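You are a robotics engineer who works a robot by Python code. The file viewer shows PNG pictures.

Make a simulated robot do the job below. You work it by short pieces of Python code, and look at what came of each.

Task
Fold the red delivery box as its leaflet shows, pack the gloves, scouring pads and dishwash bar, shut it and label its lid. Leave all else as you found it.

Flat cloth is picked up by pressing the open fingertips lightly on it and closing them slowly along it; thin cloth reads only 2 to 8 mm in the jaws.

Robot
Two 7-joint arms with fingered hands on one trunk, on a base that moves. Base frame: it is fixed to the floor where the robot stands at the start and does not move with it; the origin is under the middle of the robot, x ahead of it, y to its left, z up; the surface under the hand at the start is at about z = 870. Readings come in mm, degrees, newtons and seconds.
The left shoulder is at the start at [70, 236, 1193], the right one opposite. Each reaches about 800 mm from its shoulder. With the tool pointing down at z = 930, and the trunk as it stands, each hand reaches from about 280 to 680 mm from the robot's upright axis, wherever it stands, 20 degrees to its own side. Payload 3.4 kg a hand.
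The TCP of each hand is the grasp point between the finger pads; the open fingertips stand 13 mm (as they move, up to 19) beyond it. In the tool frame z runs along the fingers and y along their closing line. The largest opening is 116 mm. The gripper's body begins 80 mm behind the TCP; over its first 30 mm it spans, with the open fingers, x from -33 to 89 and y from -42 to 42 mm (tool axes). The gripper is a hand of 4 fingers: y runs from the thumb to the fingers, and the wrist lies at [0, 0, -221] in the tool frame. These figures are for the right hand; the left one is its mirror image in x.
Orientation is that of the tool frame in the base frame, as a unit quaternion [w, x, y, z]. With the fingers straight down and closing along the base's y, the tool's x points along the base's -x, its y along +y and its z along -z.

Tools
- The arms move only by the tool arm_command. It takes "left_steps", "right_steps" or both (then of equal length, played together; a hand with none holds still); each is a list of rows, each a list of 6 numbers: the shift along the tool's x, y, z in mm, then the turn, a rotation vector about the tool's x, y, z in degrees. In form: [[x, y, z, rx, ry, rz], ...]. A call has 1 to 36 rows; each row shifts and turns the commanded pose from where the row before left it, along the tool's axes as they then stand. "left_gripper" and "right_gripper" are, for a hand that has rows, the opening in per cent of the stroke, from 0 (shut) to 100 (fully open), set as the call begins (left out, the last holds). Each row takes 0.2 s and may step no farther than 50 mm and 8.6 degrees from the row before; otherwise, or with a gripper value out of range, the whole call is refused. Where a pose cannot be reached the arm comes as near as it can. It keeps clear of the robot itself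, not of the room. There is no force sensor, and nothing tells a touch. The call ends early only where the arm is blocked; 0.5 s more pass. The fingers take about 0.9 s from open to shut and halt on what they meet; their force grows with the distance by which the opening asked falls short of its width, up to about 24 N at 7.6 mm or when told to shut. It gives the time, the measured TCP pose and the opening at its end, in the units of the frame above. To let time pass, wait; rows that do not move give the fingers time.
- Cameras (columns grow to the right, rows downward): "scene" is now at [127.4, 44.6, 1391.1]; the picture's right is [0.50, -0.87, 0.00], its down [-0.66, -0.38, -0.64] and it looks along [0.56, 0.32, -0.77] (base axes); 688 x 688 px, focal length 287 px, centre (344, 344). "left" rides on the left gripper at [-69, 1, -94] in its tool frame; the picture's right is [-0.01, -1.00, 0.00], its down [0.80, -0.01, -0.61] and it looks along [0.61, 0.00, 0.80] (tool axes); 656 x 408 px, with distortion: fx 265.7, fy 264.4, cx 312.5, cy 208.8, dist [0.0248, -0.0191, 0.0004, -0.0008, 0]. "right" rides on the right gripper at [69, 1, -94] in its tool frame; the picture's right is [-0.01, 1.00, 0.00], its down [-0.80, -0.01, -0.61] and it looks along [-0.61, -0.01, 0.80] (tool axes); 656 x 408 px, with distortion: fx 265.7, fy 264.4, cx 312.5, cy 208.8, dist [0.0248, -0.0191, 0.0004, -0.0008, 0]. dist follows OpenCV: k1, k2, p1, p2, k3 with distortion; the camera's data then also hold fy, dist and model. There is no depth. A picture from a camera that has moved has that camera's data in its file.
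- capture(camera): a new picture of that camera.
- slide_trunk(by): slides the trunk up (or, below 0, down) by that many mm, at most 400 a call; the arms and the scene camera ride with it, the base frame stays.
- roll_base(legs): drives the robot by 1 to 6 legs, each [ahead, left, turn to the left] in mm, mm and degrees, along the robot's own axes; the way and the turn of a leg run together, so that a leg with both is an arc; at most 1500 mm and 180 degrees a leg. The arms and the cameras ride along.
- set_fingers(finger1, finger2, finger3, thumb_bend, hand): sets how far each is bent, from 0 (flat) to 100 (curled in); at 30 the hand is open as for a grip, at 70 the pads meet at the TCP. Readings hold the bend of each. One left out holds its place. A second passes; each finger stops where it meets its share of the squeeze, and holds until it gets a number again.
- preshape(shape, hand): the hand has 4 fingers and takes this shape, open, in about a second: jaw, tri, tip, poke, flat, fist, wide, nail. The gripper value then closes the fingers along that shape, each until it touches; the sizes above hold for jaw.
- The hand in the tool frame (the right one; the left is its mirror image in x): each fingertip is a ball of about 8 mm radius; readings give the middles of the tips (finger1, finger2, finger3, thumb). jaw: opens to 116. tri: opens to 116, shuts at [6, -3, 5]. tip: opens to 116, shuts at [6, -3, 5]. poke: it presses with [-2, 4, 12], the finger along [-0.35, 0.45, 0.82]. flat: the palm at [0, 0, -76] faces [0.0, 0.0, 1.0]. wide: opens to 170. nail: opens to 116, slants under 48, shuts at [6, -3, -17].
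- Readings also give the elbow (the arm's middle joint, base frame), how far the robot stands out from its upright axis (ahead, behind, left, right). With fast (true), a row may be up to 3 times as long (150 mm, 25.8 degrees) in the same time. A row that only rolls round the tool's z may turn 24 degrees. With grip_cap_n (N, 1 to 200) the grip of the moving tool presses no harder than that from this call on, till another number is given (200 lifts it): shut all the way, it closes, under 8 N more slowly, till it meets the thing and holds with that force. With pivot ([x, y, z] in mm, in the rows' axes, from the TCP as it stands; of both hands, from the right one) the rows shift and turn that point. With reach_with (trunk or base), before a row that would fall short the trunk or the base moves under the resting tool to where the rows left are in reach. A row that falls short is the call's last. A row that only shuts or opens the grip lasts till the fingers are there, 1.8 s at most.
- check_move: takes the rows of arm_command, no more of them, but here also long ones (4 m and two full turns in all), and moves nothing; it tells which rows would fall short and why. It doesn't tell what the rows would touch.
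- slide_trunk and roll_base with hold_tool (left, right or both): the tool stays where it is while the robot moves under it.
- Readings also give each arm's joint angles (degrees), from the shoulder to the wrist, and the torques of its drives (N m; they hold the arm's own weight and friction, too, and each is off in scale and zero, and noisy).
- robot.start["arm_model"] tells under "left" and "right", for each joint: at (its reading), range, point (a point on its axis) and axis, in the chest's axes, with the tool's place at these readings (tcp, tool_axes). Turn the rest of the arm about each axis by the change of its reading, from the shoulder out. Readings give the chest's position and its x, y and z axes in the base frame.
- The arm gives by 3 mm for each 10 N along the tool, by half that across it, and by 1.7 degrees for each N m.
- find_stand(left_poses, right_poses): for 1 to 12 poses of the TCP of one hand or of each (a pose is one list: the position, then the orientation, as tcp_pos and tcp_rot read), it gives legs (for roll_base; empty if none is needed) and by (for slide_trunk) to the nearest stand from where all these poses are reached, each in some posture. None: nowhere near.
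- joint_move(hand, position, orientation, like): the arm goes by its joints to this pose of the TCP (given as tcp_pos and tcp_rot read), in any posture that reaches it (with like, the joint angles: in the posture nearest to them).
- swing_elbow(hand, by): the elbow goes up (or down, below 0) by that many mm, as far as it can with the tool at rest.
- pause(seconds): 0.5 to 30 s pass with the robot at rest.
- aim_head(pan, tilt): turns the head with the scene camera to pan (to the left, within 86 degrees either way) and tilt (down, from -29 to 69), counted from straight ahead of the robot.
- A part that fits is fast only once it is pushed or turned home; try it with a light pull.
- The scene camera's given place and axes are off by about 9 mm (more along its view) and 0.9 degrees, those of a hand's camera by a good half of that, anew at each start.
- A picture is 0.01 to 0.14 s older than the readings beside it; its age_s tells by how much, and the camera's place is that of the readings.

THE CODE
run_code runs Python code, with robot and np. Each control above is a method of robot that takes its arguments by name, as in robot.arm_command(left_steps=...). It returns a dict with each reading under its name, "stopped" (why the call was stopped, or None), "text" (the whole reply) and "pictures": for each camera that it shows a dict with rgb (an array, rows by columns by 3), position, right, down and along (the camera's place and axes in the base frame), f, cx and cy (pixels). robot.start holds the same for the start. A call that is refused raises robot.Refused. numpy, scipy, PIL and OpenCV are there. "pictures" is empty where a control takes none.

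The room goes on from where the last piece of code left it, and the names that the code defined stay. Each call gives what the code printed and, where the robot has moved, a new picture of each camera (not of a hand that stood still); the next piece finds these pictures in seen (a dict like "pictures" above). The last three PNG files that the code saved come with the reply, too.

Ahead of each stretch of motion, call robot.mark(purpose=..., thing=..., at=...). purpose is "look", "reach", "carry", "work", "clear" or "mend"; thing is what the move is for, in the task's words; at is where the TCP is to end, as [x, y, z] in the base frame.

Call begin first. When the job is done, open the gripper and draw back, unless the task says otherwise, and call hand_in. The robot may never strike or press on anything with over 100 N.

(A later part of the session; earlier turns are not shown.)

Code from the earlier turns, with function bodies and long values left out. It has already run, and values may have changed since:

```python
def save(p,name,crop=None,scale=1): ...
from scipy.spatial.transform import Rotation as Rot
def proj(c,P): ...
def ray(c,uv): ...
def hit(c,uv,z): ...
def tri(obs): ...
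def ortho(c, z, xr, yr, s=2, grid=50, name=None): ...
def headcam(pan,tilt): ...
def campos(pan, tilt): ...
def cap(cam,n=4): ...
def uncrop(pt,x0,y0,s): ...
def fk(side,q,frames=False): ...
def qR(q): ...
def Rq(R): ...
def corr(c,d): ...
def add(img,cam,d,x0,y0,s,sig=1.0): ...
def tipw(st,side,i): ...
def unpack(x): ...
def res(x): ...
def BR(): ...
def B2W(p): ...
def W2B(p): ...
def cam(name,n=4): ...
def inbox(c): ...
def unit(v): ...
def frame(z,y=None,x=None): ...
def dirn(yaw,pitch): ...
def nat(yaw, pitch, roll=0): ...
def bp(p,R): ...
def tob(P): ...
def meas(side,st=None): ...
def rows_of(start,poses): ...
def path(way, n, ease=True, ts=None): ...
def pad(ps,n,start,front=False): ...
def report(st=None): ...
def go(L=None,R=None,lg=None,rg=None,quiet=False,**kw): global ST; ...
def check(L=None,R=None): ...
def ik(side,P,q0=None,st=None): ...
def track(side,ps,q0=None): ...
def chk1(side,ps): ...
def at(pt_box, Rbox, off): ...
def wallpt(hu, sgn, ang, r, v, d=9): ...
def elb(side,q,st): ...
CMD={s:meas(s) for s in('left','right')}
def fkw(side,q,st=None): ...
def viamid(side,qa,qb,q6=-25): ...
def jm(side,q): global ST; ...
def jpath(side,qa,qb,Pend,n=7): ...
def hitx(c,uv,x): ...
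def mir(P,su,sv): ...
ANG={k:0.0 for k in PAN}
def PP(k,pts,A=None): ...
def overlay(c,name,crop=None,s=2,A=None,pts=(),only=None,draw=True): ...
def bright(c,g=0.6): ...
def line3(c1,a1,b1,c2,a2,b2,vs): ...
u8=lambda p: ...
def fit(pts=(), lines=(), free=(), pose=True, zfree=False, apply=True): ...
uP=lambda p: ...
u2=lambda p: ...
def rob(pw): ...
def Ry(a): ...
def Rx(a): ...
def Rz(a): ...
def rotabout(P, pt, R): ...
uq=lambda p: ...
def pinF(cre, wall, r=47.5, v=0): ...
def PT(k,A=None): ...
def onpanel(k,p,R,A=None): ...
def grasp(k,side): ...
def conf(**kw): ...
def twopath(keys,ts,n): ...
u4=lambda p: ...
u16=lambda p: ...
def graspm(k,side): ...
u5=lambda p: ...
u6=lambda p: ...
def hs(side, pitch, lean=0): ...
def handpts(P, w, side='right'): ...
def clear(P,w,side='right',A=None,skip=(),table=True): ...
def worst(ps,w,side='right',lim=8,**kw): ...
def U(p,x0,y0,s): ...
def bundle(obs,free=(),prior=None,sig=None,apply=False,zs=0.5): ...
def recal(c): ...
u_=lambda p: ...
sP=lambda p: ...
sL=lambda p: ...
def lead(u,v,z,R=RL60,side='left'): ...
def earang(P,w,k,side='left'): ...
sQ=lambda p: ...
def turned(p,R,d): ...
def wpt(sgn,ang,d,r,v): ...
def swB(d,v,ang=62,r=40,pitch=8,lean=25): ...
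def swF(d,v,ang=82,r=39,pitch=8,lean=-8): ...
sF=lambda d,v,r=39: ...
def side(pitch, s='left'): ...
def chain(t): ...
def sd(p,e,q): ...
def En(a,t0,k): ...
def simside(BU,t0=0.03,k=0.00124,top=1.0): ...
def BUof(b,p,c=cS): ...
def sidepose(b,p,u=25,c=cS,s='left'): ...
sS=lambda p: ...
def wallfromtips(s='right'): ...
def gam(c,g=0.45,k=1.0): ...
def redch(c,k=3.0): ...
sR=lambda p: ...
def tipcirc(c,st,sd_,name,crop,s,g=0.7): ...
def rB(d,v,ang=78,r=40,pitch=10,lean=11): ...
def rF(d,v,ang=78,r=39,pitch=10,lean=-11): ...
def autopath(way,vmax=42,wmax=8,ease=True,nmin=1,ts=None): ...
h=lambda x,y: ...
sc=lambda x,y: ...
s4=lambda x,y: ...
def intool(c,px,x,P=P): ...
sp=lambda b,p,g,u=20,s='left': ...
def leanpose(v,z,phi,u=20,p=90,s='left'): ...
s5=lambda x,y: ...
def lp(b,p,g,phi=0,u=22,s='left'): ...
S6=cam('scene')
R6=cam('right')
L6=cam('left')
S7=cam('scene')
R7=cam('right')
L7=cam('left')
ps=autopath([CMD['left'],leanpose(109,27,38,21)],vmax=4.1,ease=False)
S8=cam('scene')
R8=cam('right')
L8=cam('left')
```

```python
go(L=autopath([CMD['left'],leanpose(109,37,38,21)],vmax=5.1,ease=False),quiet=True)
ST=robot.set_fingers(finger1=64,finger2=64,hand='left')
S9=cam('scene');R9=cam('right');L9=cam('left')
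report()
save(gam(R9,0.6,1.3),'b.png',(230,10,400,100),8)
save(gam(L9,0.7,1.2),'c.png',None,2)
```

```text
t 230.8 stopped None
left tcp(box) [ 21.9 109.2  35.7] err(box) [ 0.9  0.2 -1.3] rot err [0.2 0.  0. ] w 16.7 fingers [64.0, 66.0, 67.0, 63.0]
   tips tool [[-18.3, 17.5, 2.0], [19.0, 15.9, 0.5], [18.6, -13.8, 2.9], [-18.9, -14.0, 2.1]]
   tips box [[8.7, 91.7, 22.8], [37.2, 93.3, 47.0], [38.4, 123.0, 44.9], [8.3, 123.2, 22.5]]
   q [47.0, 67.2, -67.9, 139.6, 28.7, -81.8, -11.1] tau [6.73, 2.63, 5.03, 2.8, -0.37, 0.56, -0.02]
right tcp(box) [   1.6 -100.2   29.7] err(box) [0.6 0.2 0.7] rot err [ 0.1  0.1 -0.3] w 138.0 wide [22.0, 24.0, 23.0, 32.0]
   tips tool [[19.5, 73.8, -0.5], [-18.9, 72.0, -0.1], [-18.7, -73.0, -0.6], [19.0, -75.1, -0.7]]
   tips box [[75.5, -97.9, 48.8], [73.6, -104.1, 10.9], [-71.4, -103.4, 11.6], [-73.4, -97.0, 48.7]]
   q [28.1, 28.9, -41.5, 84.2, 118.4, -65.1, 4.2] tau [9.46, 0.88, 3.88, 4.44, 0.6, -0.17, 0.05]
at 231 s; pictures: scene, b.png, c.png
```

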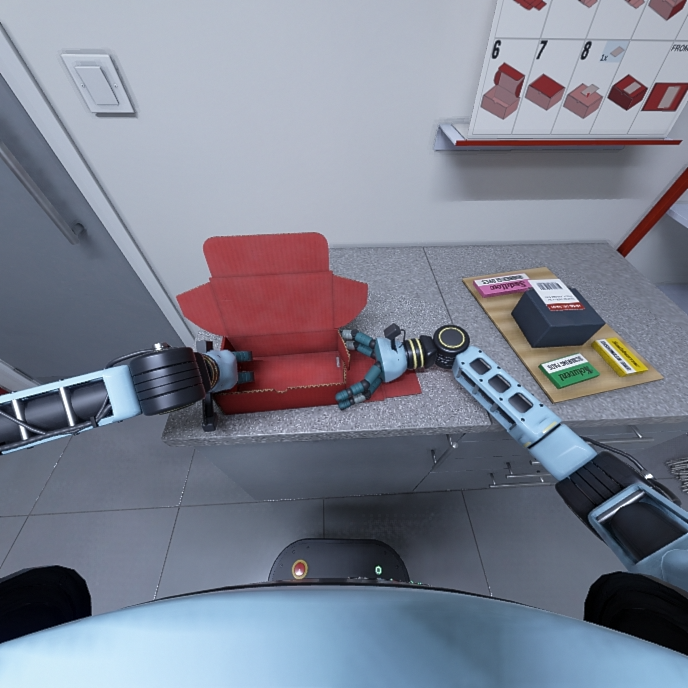

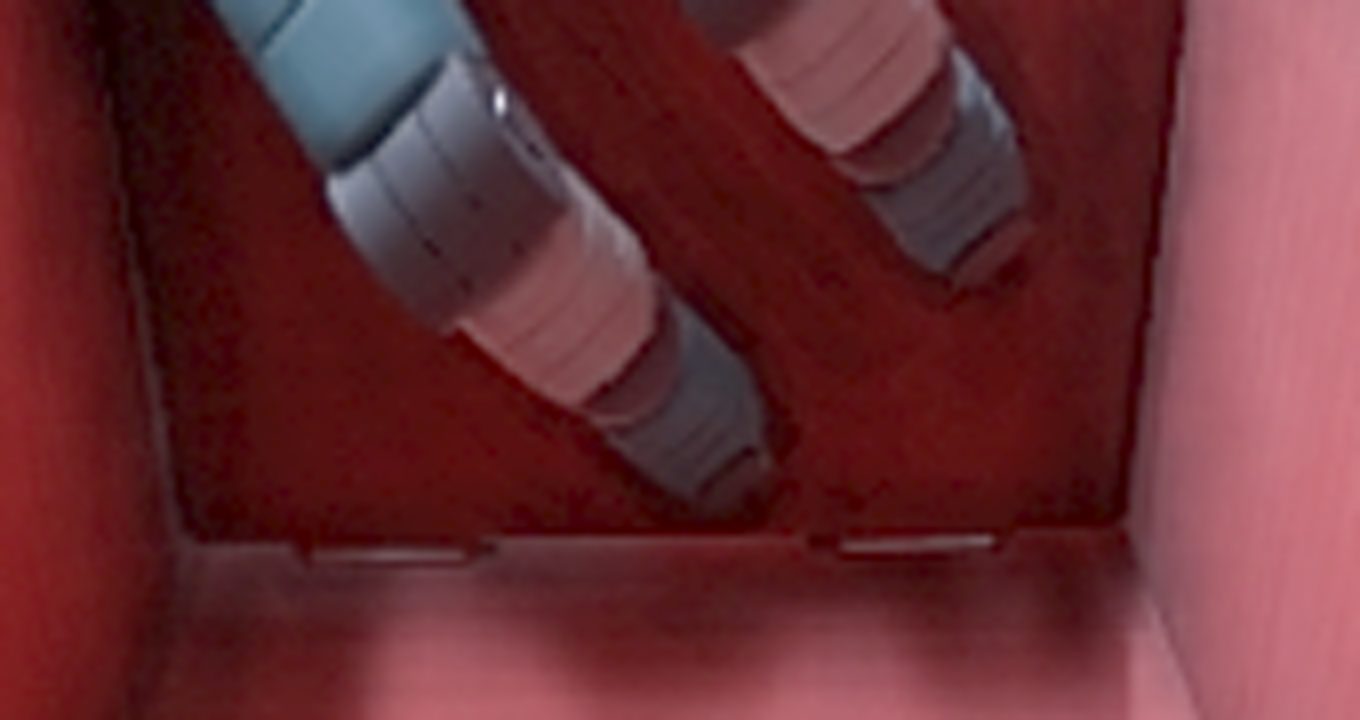

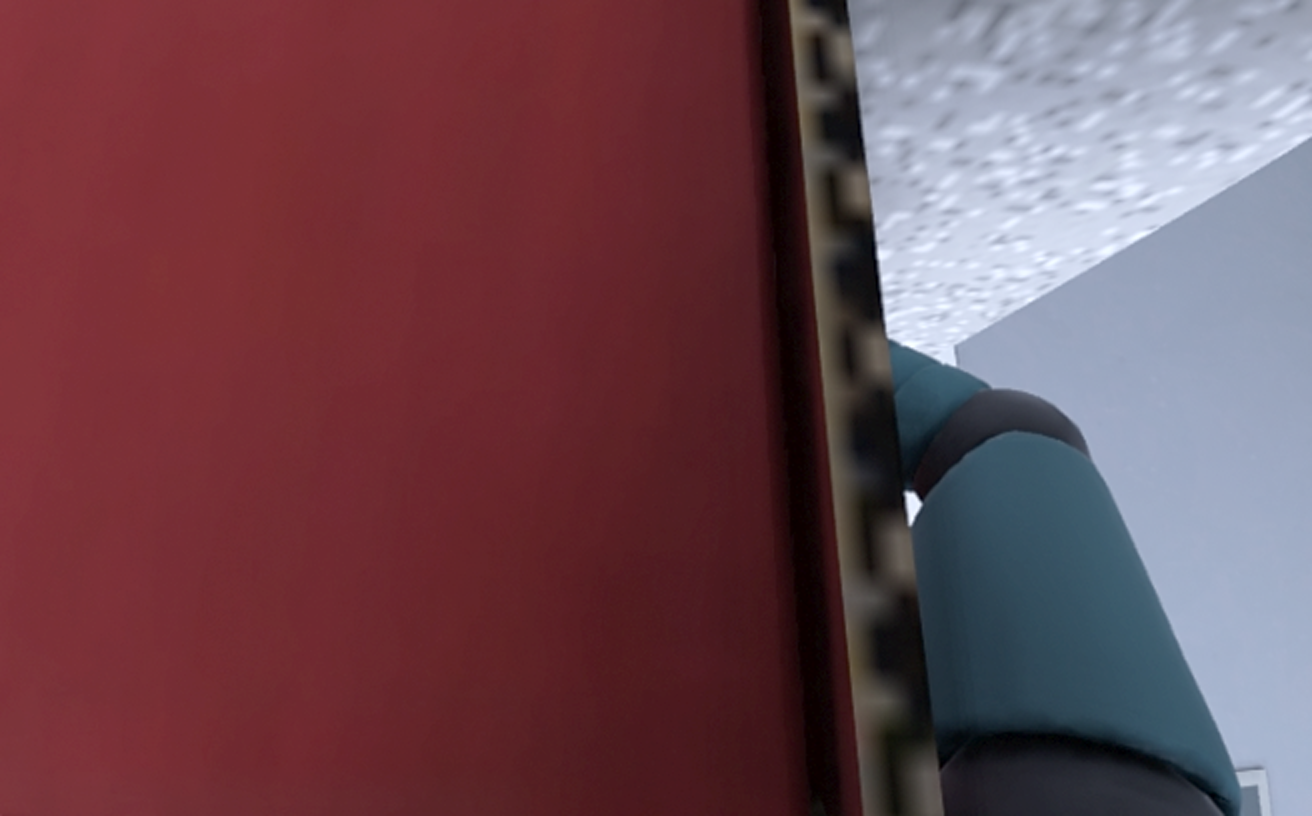

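```python
go(L=autopath([CMD['left'],leanpose(109,25,38,21)],vmax=4.1,ease=False),quiet=True)
S10=cam('scene');R10=cam('right');L10=cam('left')
report()
a=[gam(c,0.6,1.3) for c in(R8,R9,R10)]
a=[(x['rgb'] if isinstance(x,dict) else x) for x in a]
save(np.vstack([x[60:90,240:390] for x in a]),'b.png',None,9)
save(gam(L10,0.7,1.2),'c.png',None,2)
```

```text
t 232.0 stopped None
left tcp(box) [ 21.9 109.   27. ] err(box) [0.9 0.  2. ] rot err [ 0.2  0.7 -0.1] w 16.0 fingers [64.0, 65.0, 67.0, 63.0]
   tips tool [[-18.9, 17.5, 2.2], [19.0, 17.8, 1.2], [18.6, -13.8, 2.9], [-19.1, -12.7, 1.7]]
   tips box [[8.1, 91.6, 13.8], [37.7, 91.2, 37.5], [38.4, 122.8, 36.0], [7.7, 121.8, 14.1]]
   q [46.2, 66.9, -68.3, 138.6, 28.4, -80.9, -11.2] tau [3.34, 1.78, 1.7, 1.22, 0.76, 0.42, -0.04]
right tcp(box) [   1.2 -100.2   29.7] err(box) [0.2 0.1 0.7] rot err [ 0.1  0.1 -0.2] w 139.1 wide [23.0, 24.0, 23.0, 32.0]
   tips tool [[18.9, 72.5, -0.3], [-18.9, 72.0, -0.1], [-18.7, -73.0, -0.6], [19.1, -73.8, -1.5]]
   tips box [[73.8, -97.7, 48.3], [73.2, -104.0, 11.0], [-71.8, -103.5, 11.5], [-72.5, -97.9, 48.9]]
   q [28.1, 28.7, -41.6, 83.9, 118.4, -65.3, 4.0] tau [9.53, 1.41, 3.94, 4.6, 0.65, -0.13, 0.04]
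at 232 s; pictures: scene, left, b.png, c.png
```

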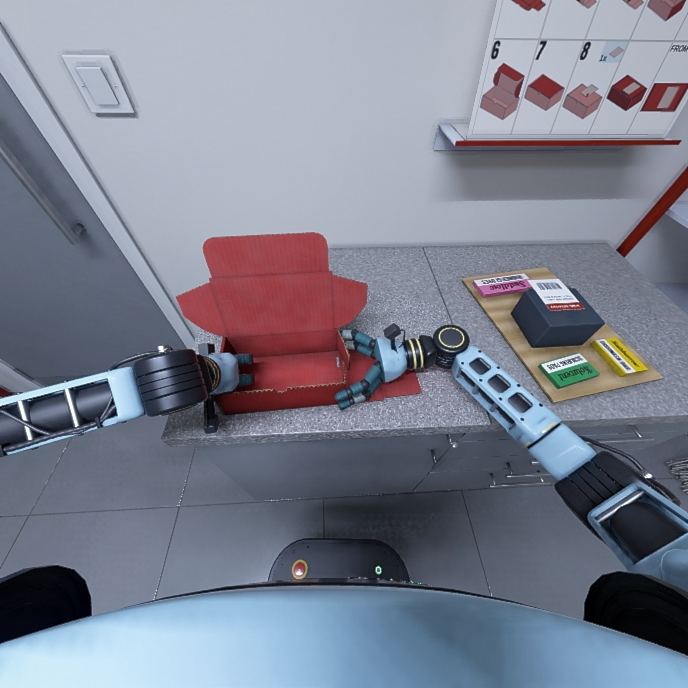

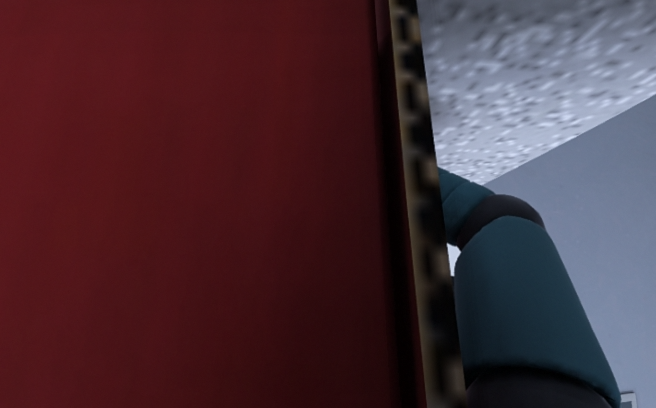

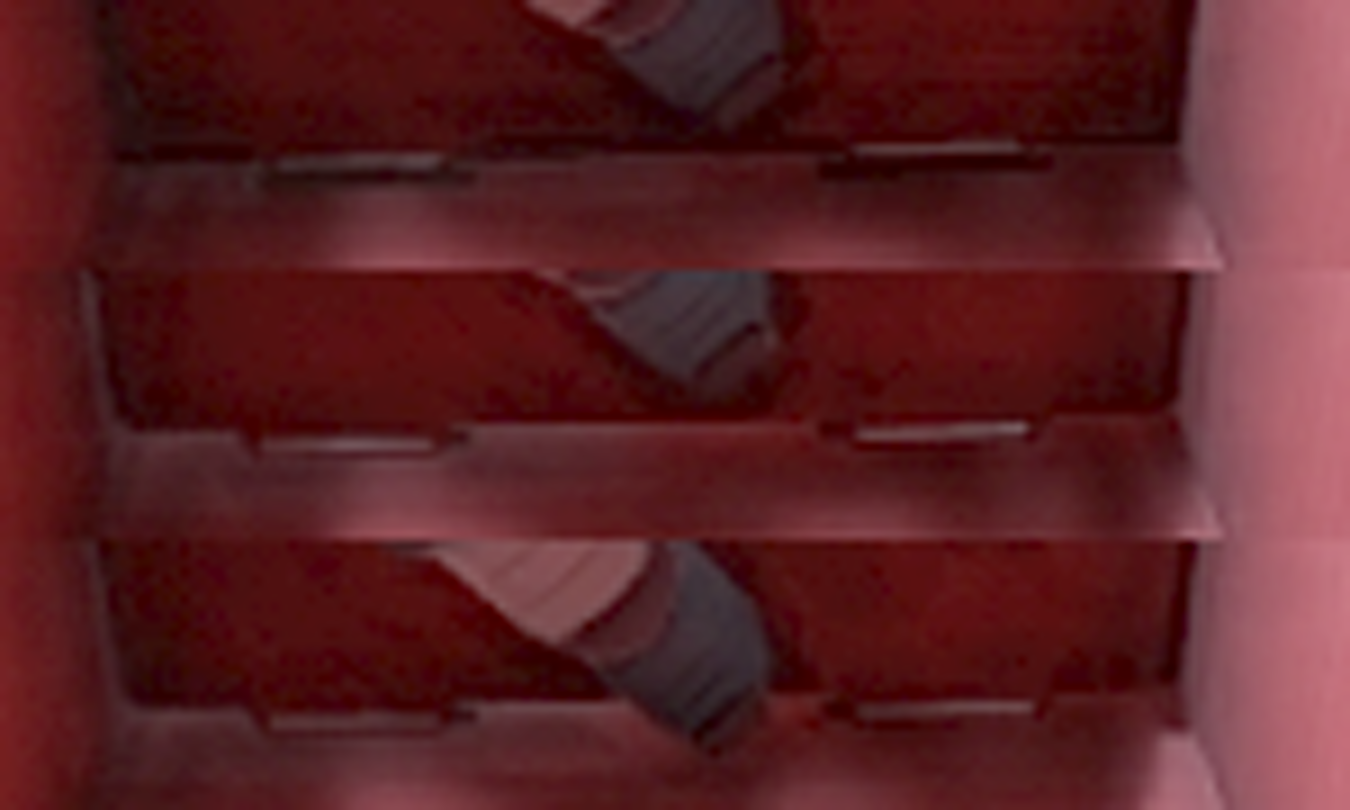

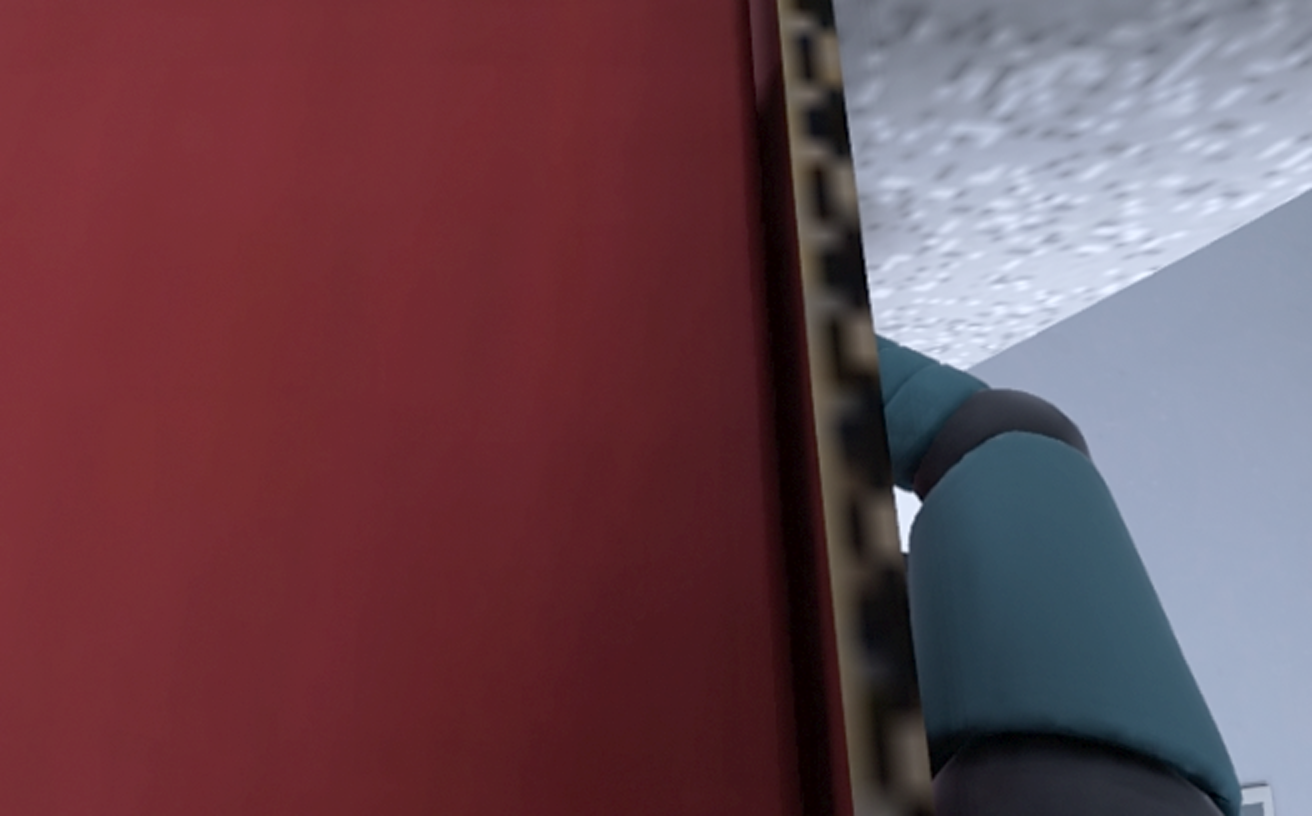

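```python
ST=robot.set_fingers(finger1=70,finger2=70,hand='left')
S11=cam('scene');R11=cam('right');L11=cam('left')
report()
def strip_(cs,box=(240,60,390,90),s=9,name='b.png'):
    a=[gam(c,0.6,1.3) for c in cs];a=[(x['rgb'] if isinstance(x,dict) else x) for x in a]
    save(np.vstack([x[box[1]:box[3],box[0]:box[2]] for x in a]),name,None,s)
strip_([R8,R10,R11])
```

```text
t 233.5 stopped None
left tcp(box) [ 21.8 108.7  26.9] err(box) [ 0.8 -0.3  1.9] rot err [ 0.   0.7 -0.4] w 13.1 fingers [66.0, 67.0, 67.0, 63.0]
   tips tool [[-18.7, 14.3, 2.8], [19.1, 13.0, 3.1], [18.6, -13.8, 2.9], [-19.1, -12.7, 1.7]]
   tips box [[8.5, 94.5, 13.3], [38.8, 95.6, 36.0], [38.4, 122.4, 35.9], [7.7, 121.5, 14.0]]
   q [46.1, 66.9, -68.3, 138.6, 28.3, -80.8, -11.2] tau [3.27, 3.14, 1.74, 1.41, 0.59, 0.35, 0.0]
right tcp(box) [   1.3 -100.3   29.7] err(box) [0.3 0.  0.7] rot err [ 0.1  0.1 -0.3] w 141.3 wide [23.0, 25.0, 23.0, 33.0]
   tips tool [[18.9, 72.5, -0.3], [-19.3, 71.6, 0.2], [-18.7, -73.0, -0.6], [19.1, -73.8, -1.5]]
   tips box [[73.9, -97.9, 48.2], [72.9, -104.0, 10.5], [-71.7, -103.6, 11.6], [-72.4, -97.9, 49.0]]
   q [28.1, 28.7, -41.6, 84.0, 118.4, -65.2, 4.1] tau [9.72, 0.72, 3.91, 4.47, 0.76, -0.26, 0.07]
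at 233 s; pictures: scene, b.png
```

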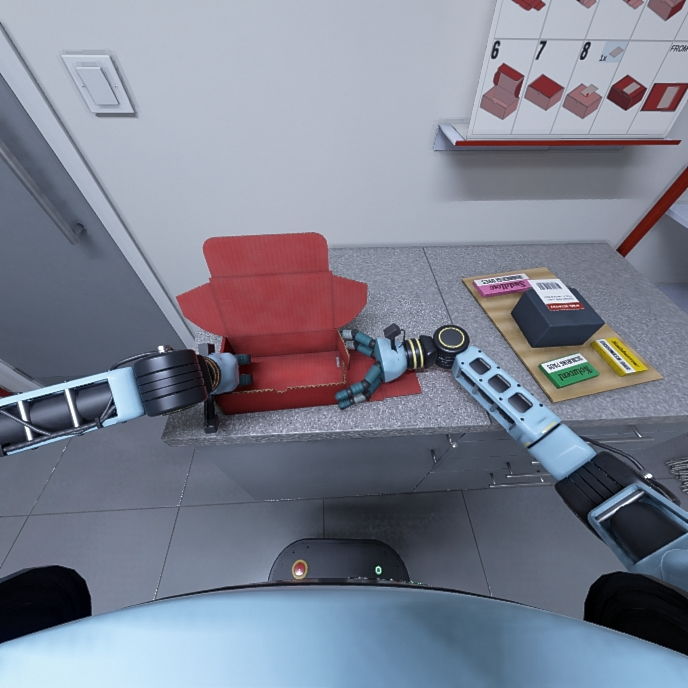

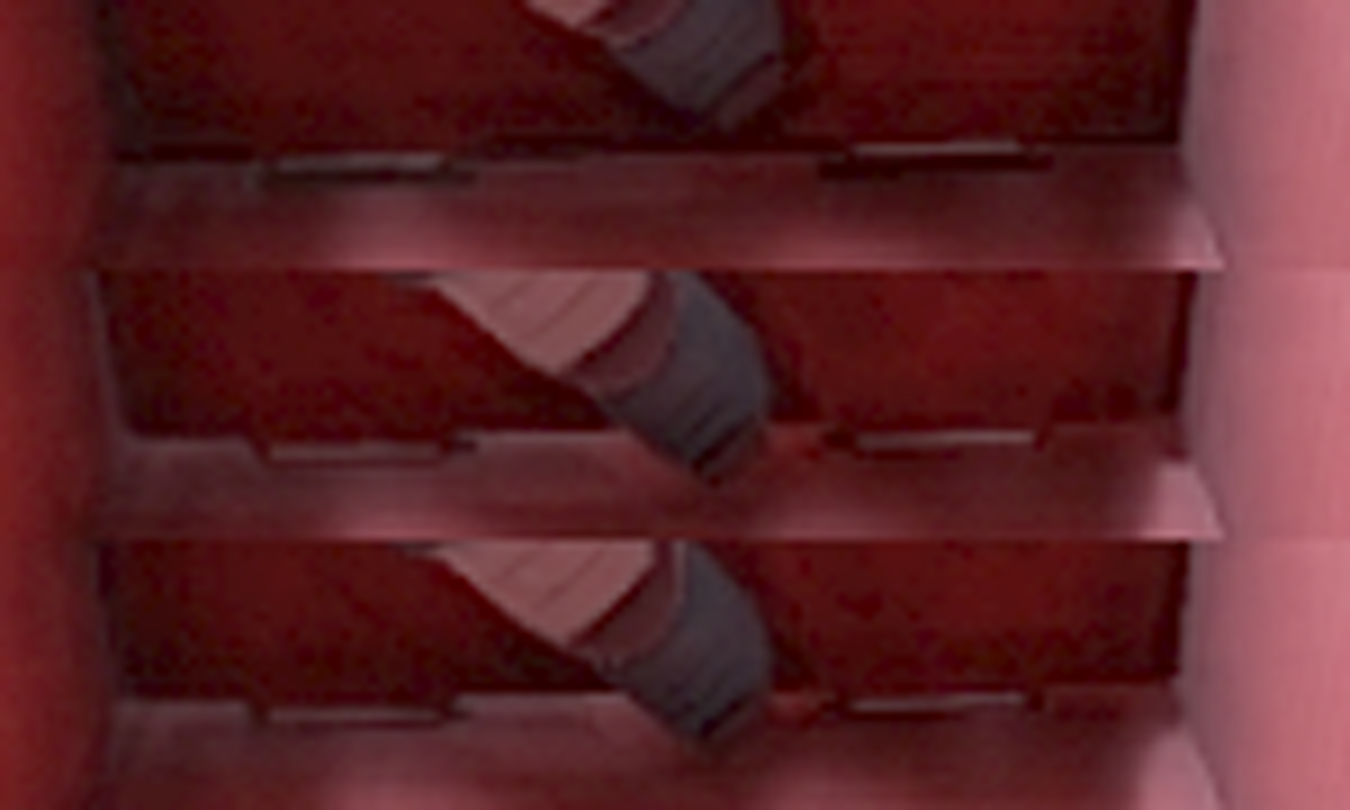

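```python
go(L=[leanpose(109,24,38,21)],grip_cap_n=24,quiet=True)
print(ST['left_bend'],ST['left_fingertips'])
ST=robot.set_fingers(finger1=69,finger2=69,hand='left')
S12=cam('scene');R12=cam('right');L12=cam('left')
report()
strip_([R8,R11,R12])
```

```text
[66.0, 69.0, 67.0, 63.0] [[-18.9, 14.2, 3.0], [19.2, 8.5, 5.5], [18.6, -13.8, 2.9], [-19.0, -14.1, 2.2]]
t 235.3 stopped None
left tcp(box) [ 19.1 106.8  28.5] err(box) [-1.9 -2.2  4.5] rot err [-0.4  0.3 -0.1] w 10.1 fingers [69.0, 68.0, 66.0, 63.0]
   tips tool [[-19.4, 9.4, 6.0], [18.8, 9.9, 5.5], [18.8, -15.4, 4.0], [-19.2, -15.3, 3.5]]
   tips box [[7.4, 97.3, 12.0], [37.3, 96.9, 35.7], [36.5, 122.2, 36.7], [6.1, 122.0, 13.9]]
   q [46.0, 67.2, -68.2, 138.9, 28.1, -80.2, -10.8] tau [1.73, 4.85, 0.92, -0.76, 0.52, -0.5, -0.17]
right tcp(box) [   0.3 -100.    28.6] err(box) [-0.7  0.3 -0.4] rot err [ 0.1  0.2 -0.3] w 141.3 wide [23.0, 25.0, 24.0, 33.0]
   tips tool [[18.9, 72.5, -0.3], [-19.3, 71.6, 0.2], [-18.7, -72.6, -0.3], [19.1, -73.8, -1.5]]
   tips box [[72.9, -97.7, 47.0], [71.8, -103.8, 9.3], [-72.4, -102.9, 10.5], [-73.4, -97.6, 47.9]]
   q [28.2, 28.6, -41.6, 83.9, 118.4, -65.2, 4.1] tau [10.01, 0.92, 4.15, 4.84, 0.88, -0.54, -0.02]
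at 235 s; pictures: scene, left, b.png
```

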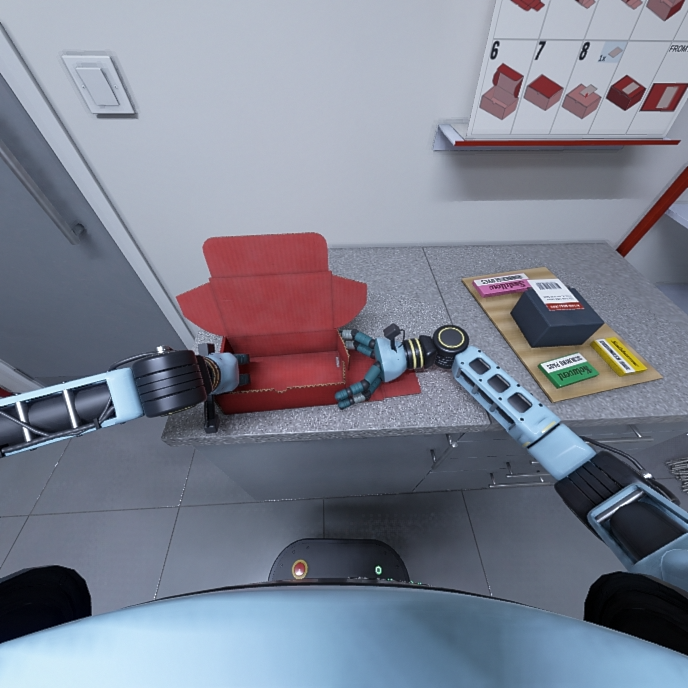

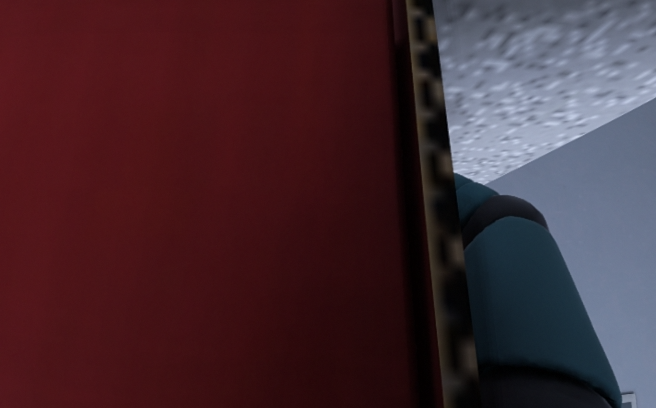

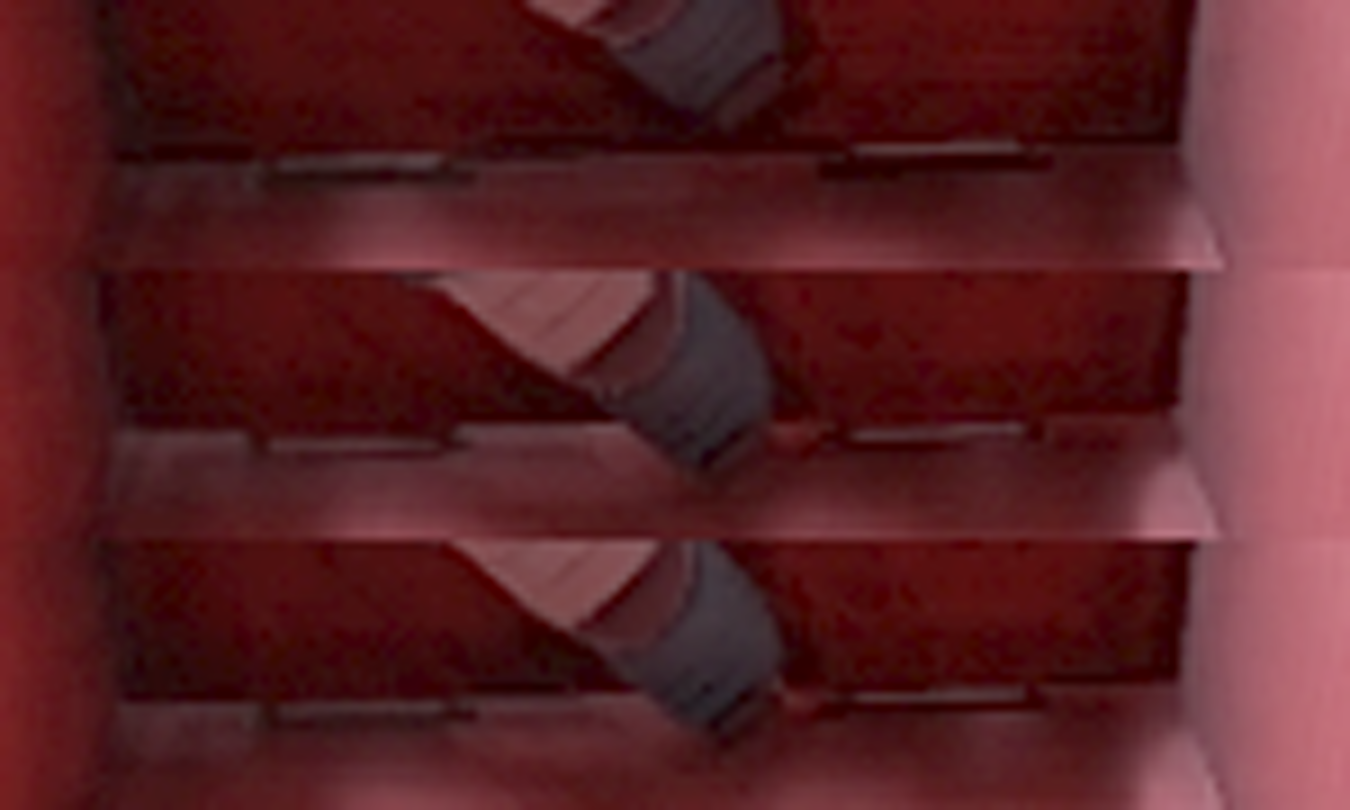

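```python
ST=robot.set_fingers(finger2=61,hand='left')
S13=cam('scene');R13=cam('right');L13=cam('left')
report()
strip_([R11,R12,R13])
```

```text
t 236.7 stopped None
left tcp(box) [ 19.1 106.8  28.5] err(box) [-1.9 -2.2  4.5] rot err [-0.4  0.3 -0.1] w 10.1 fingers [68.0, 61.0, 66.0, 63.0]
   tips tool [[-19.4, 9.4, 6.0], [19.3, 20.7, 3.7], [18.8, -15.4, 4.0], [-19.2, -15.3, 3.5]]
   tips box [[7.4, 97.3, 12.0], [36.6, 86.1, 37.5], [36.5, 122.2, 36.7], [6.1, 122.0, 13.9]]
   q [46.0, 67.2, -68.2, 138.9, 28.1, -80.2, -10.8] tau [2.31, 4.11, 0.81, -1.14, 0.61, -0.58, -0.21]
right tcp(box) [   0.2 -100.1   28.6] err(box) [-0.8  0.2 -0.4] rot err [ 0.1  0.2 -0.3] w 140.6 wide [22.0, 24.0, 24.0, 33.0]
   tips tool [[18.9, 72.5, -0.3], [-18.3, 71.7, 0.0], [-18.7, -72.6, -0.3], [19.1, -73.8, -1.5]]
   tips box [[72.8, -97.8, 47.0], [71.8, -103.9, 10.3], [-72.5, -103.0, 10.5], [-73.5, -97.7, 47.9]]
   q [28.2, 28.6, -41.6, 83.9, 118.4, -65.2, 4.1] tau [10.11, 1.24, 4.1, 5.11, 0.79, -0.3, 0.06]
at 237 s; pictures: scene, b.png
```

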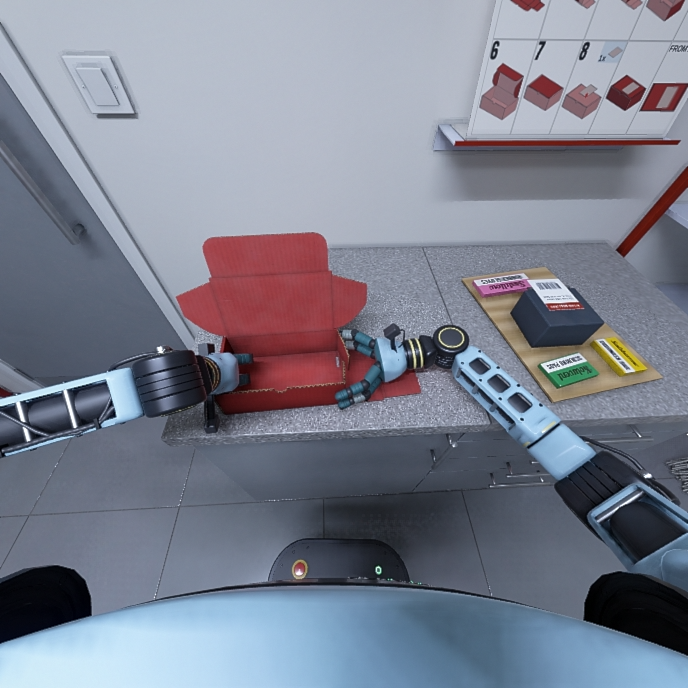

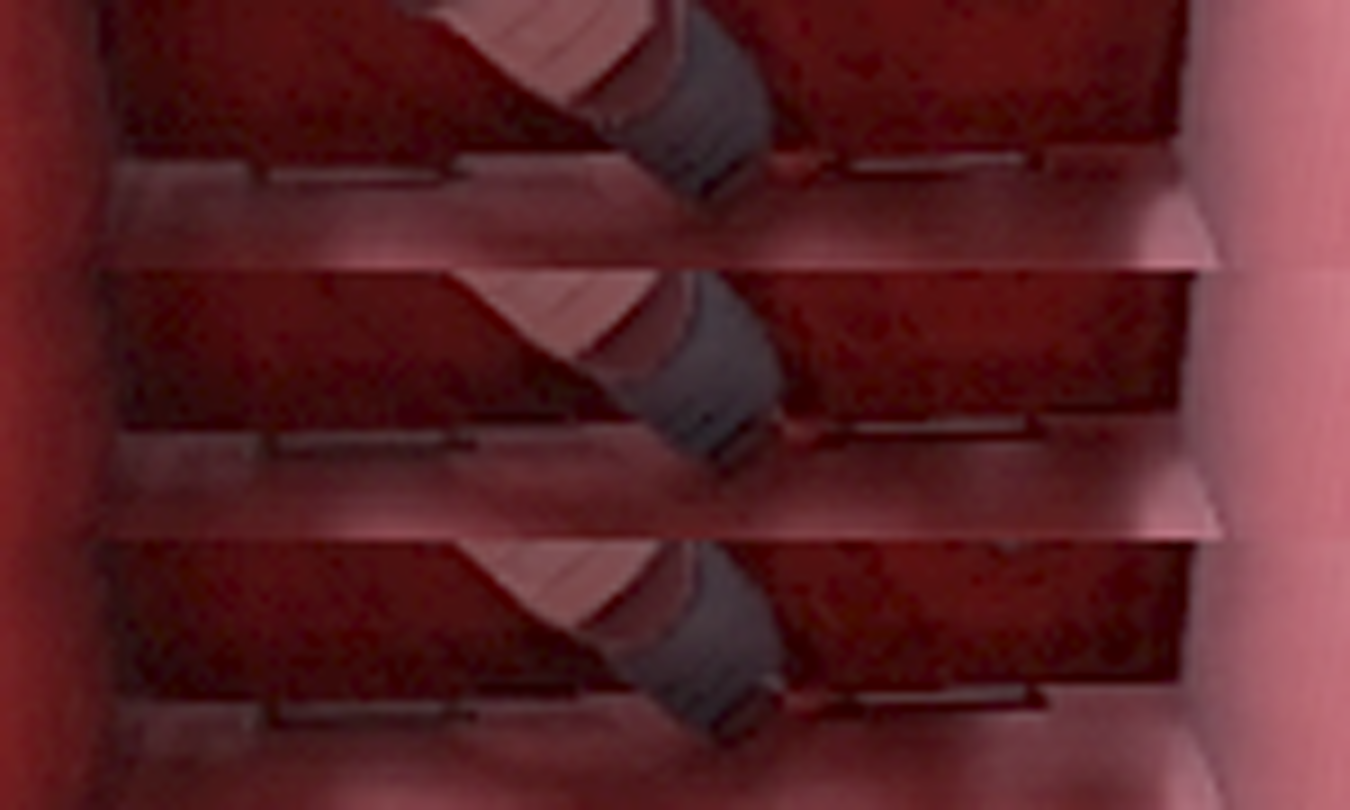

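```python
def jac(side,q,st=None):
    st=st or ST;Cc=np.array(st['chest axes']).T;q=np.array(q,float);p0,R0_=fk(side,q);J=np.zeros((6,7))
    for i in range(7):
        d=np.zeros(7);d[i]=0.01;p,R=fk(side,q+d)
        J[:3,i]=BR().T@Cc@(p-p0)/np.radians(0.01)/1000;J[3:,i]=BR().T@Cc@Rot.from_matrix(R@R0_.T).as_rotvec()/np.radians(0.01)
    return J
J=jac('left',[46.2,66.9,-68.3,138.6,28.4,-80.9,-11.2]);np.set_printoptions(precision=3);print(J);np.set_printoptions(precision=1)
t0=np.mean([[6.73,2.63,5.03,2.8,-0.37,0.56,-0.02],[7.18,3.47,5.45,1.84,-0.95,0.04,-0.01]],0)
for nm,t in [('R8',[-0.57,2.77,-1.5,-0.03,2.25,-0.24,0.01]),('R10',[3.34,1.78,1.7,1.22,0.76,0.42,-0.04]),('R11',[3.27,3.14,1.74,1.41,0.59,0.35,0]),('R12',[1.73,4.85,0.92,-0.76,0.52,-0.5,-0.17]),('R13',[2.31,4.11,0.81,-1.14,0.61,-0.58,-0.21])]:
    W=np.diag(1/np.array([.6,.6,.5,.5,.3,.25,.05]))
    w=np.linalg.lstsq(W@J.T,-W@(np.array(t)-t0),rcond=None)[0];print(nm,'F',w[:3],'M',(w[3:]*1000).round())
save(gam(R13,0.6,1.3),'a.png',(260,0,390,95),10)
```

```text
[[ 0.272  0.068  0.257 -0.243 -0.17   0.034  0.   ]
 [-0.035  0.453 -0.01  -0.292 -0.042 -0.217  0.   ]
 [ 0.371 -0.009  0.346  0.14  -0.131  0.025  0.   ]
 [-0.124  0.685 -0.396 -0.411 -0.246 -0.779 -0.609]
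 [-0.992 -0.087 -0.878 -0.093  0.969 -0.19  -0.002]
 [-0.002  0.723  0.269 -0.907  0.012 -0.598  0.793]]
R8 F [ 0.4  1.4 18.4] M [-206. -449. -192.]
R10 F [-1.6  4.6 10.6] M [-511. -251. -362.]
R11 F [ 1.5 -1.4 10.1] M [478. 395. 349.]
R12 F [-0.8 -4.7 14.9] M [291. 505. 419.]
R13 F [-3.7 -0.4 14.7] M [-534. -129. -164.]
at 237 s; pictures: a.png
```

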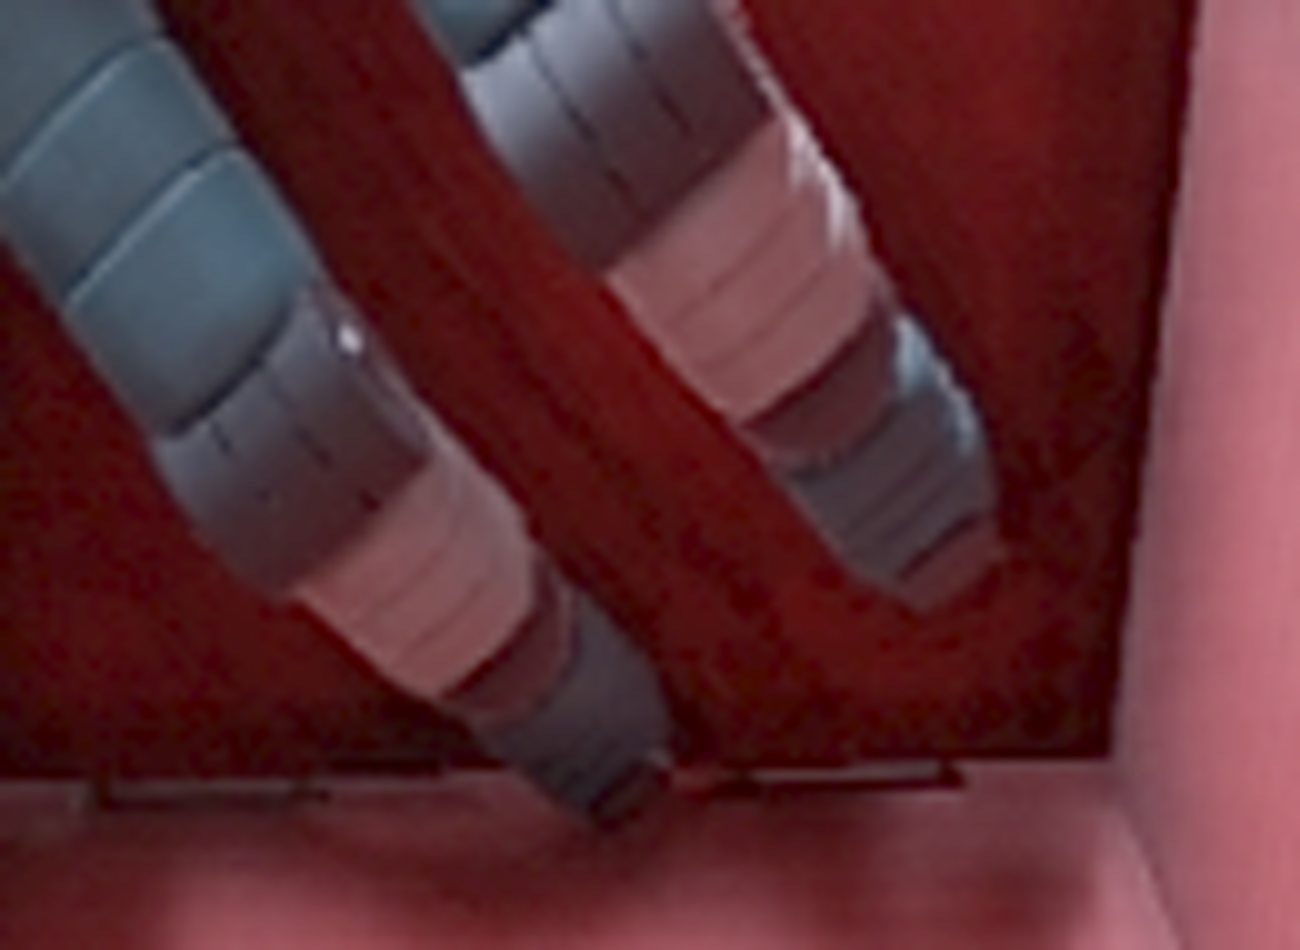

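```python
print(ST['left_joint angles'],ST['chest position'])
def leantip(phi,zt,ut=8,v=109): return at([ut,v,zt],Ry(-phi)@side(90,'left'),[-19,0,5])
for phi in(38,44,48,52,56):
    P=leantip(phi,8.4);print(phi,tob(P)[0],track('left',[P])[0],chk1('left',autopath([CMD['left'],P],wmax=4)))
```

```text
[46.0, 67.2, -68.2, 138.9, 28.1, -80.2, -10.8] [103.2, 450.1, 1172.7]
38 [ 19.9 109.   24. ] [ 48.1  67.5 -71.4 138.1  27.2 -79.3  -9.8   0. ] every row is in reach
44 [ 18.2 109.   25.2] [ 43.4  68.2 -71.7 140.5  16.4 -78.8  -6.4   0. ] every row is in reach
48 [ 17.  109.   25.9] [ 40.2  68.4 -72.1 141.5   8.8 -78.6  -4.3   0. ] every row is in reach
52 [ 15.8 109.   26.5] [ 36.9  68.4 -72.5 142.1   1.  -78.5  -2.2   0. ] every row is in reach
56 [ 14.5 109.   26.9] [ 33.7  68.2 -73.  142.2  -6.9 -78.4  -0.1   0. ] every row is in reach
at 237 s; pictures: scene
```

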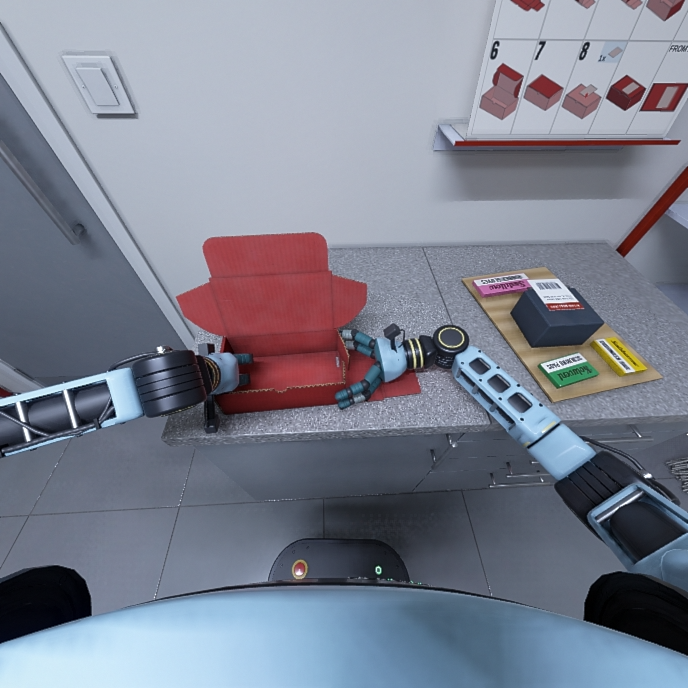

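```python
def wrench(side,t0,st=None):
    st=st or ST;J=jac(side,st[side+'_joint angles'],st);W=np.diag(1/np.array([.6,.6,.5,.5,.3,.25,.05]))
    w=np.linalg.lstsq(W@J.T,-W@(np.array(st[side+'_joint torques'])-t0),rcond=None)[0];print('F',w[:3],'M',(w[3:]*1000).round())
go(L=autopath([CMD['left'],leantip(44,8.4)],wmax=2.1,ease=False),quiet=True)
S14=cam('scene');R14=cam('right');L14=cam('left')
report();wrench('left',t0)
strip_([R11,R13,R14])
```

```text
t 238.0 stopped None
left tcp(box) [ 16.2 108.1  29.9] err(box) [-2.  -0.9  4.7] rot err [-0.4  2.7  0. ] w 8.8 fingers [69.0, 61.0, 66.0, 63.0]
   tips tool [[-19.0, 9.5, 6.7], [19.3, 20.7, 3.7], [18.8, -15.4, 4.0], [-19.2, -15.3, 3.5]]
   tips box [[6.4, 98.4, 12.4], [33.2, 87.4, 40.0], [33.0, 123.5, 39.2], [4.1, 123.3, 14.5]]
   q [44.4, 67.9, -69.4, 140.8, 21.9, -80.3, -8.3] tau [-0.97, 2.79, -2.67, 1.76, 2.2, -0.23, -0.15]
right tcp(box) [   0.6 -100.    28.8] err(box) [-0.4  0.4 -0.2] rot err [ 0.1 -0.1 -0.1] w 140.6 wide [22.0, 24.0, 23.0, 33.0]
   tips tool [[19.1, 73.8, -0.3], [-18.3, 71.7, 0.0], [-19.8, -73.1, 0.2], [18.4, -74.1, -2.1]]
   tips box [[74.4, -97.3, 47.8], [72.3, -103.4, 10.9], [-72.5, -102.9, 9.1], [-73.5, -98.6, 47.1]]
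   q [28.1, 28.8, -41.6, 84.2, 118.3, -65.1, 3.9] tau [9.38, 2.39, 3.93, 3.5, 0.4, -0.08, 0.24]
F [ 8.9  0.4 18.9] M [-225. 1288.  -21.]
at 238 s; pictures: scene, left, b.png
```

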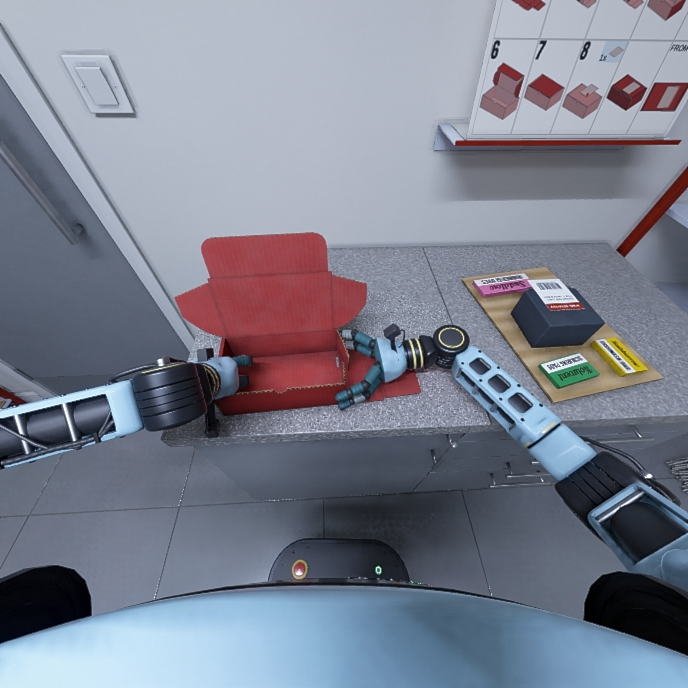

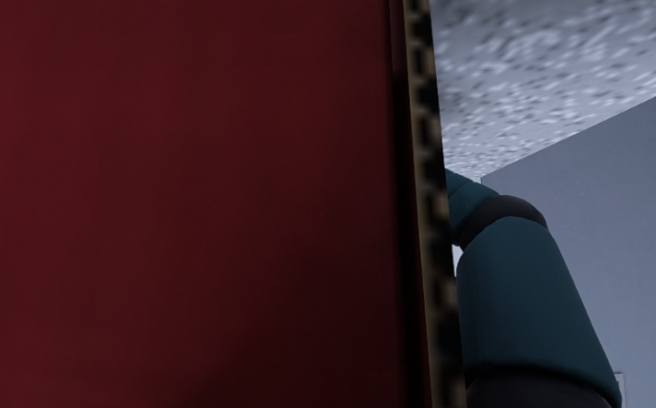

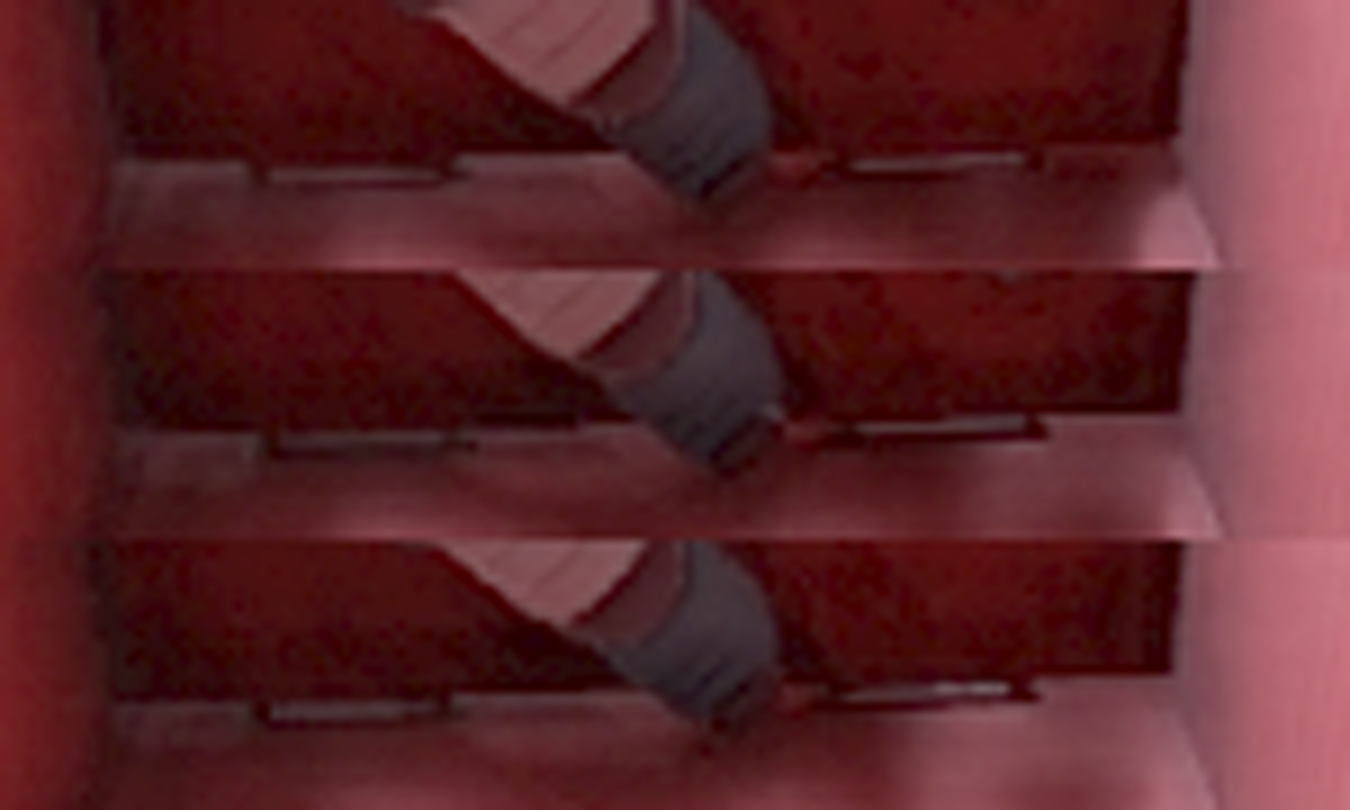

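```python
go(L=autopath([CMD['left'],leantip(46,4.5,10.5,109)],vmax=2.6,wmax=2.1,ease=False),quiet=True)
S15=cam('scene');R15=cam('right');L15=cam('left')
report();wrench('left',t0)
strip_([R13,R14,R15])
save(S15,'a.png',(170,290,440,440),5)
```

```text
t 239.0 stopped None
left tcp(box) [ 18.8 107.9  31.6] err(box) [-1.4 -1.1 10. ] rot err [ 0.2  3.7 -0. ] w 8.8 fingers [69.0, 61.0, 66.0, 63.0]
   tips tool [[-19.6, 8.3, 5.9], [19.3, 20.7, 3.7], [18.8, -15.4, 4.0], [-18.8, -15.3, 1.8]]
   tips box [[8.2, 99.7, 14.0], [35.5, 87.2, 41.8], [35.4, 123.3, 41.3], [6.1, 123.3, 17.7]]
   q [44.0, 67.6, -69.7, 140.7, 20.2, -80.4, -8.2] tau [-2.79, 2.5, -4.02, -0.63, 1.88, 0.2, -0.08]
right tcp(box) [   0.6 -102.    31.5] err(box) [-0.4 -1.6  2.5] rot err [ 0.1 -0.4 -0.1] w 138.9 wide [23.0, 25.0, 24.0, 32.0]
   tips tool [[19.6, 73.4, 0.5], [-18.8, 71.8, 0.4], [-18.7, -71.8, -0.3], [19.8, -73.8, -0.8]]
   tips box [[73.9, -98.4, 51.2], [72.5, -105.1, 13.4], [-71.1, -105.2, 12.7], [-73.3, -99.1, 50.7]]
   q [28.2, 28.7, -41.5, 83.9, 118.3, -65.3, 3.7] tau [8.98, 1.29, 3.55, 3.34, 0.49, -0.32, 0.22]
F [ 4.   2.5 30.4] M [-263. 2615. -146.]
at 239 s; pictures: scene, b.png, a.png
```

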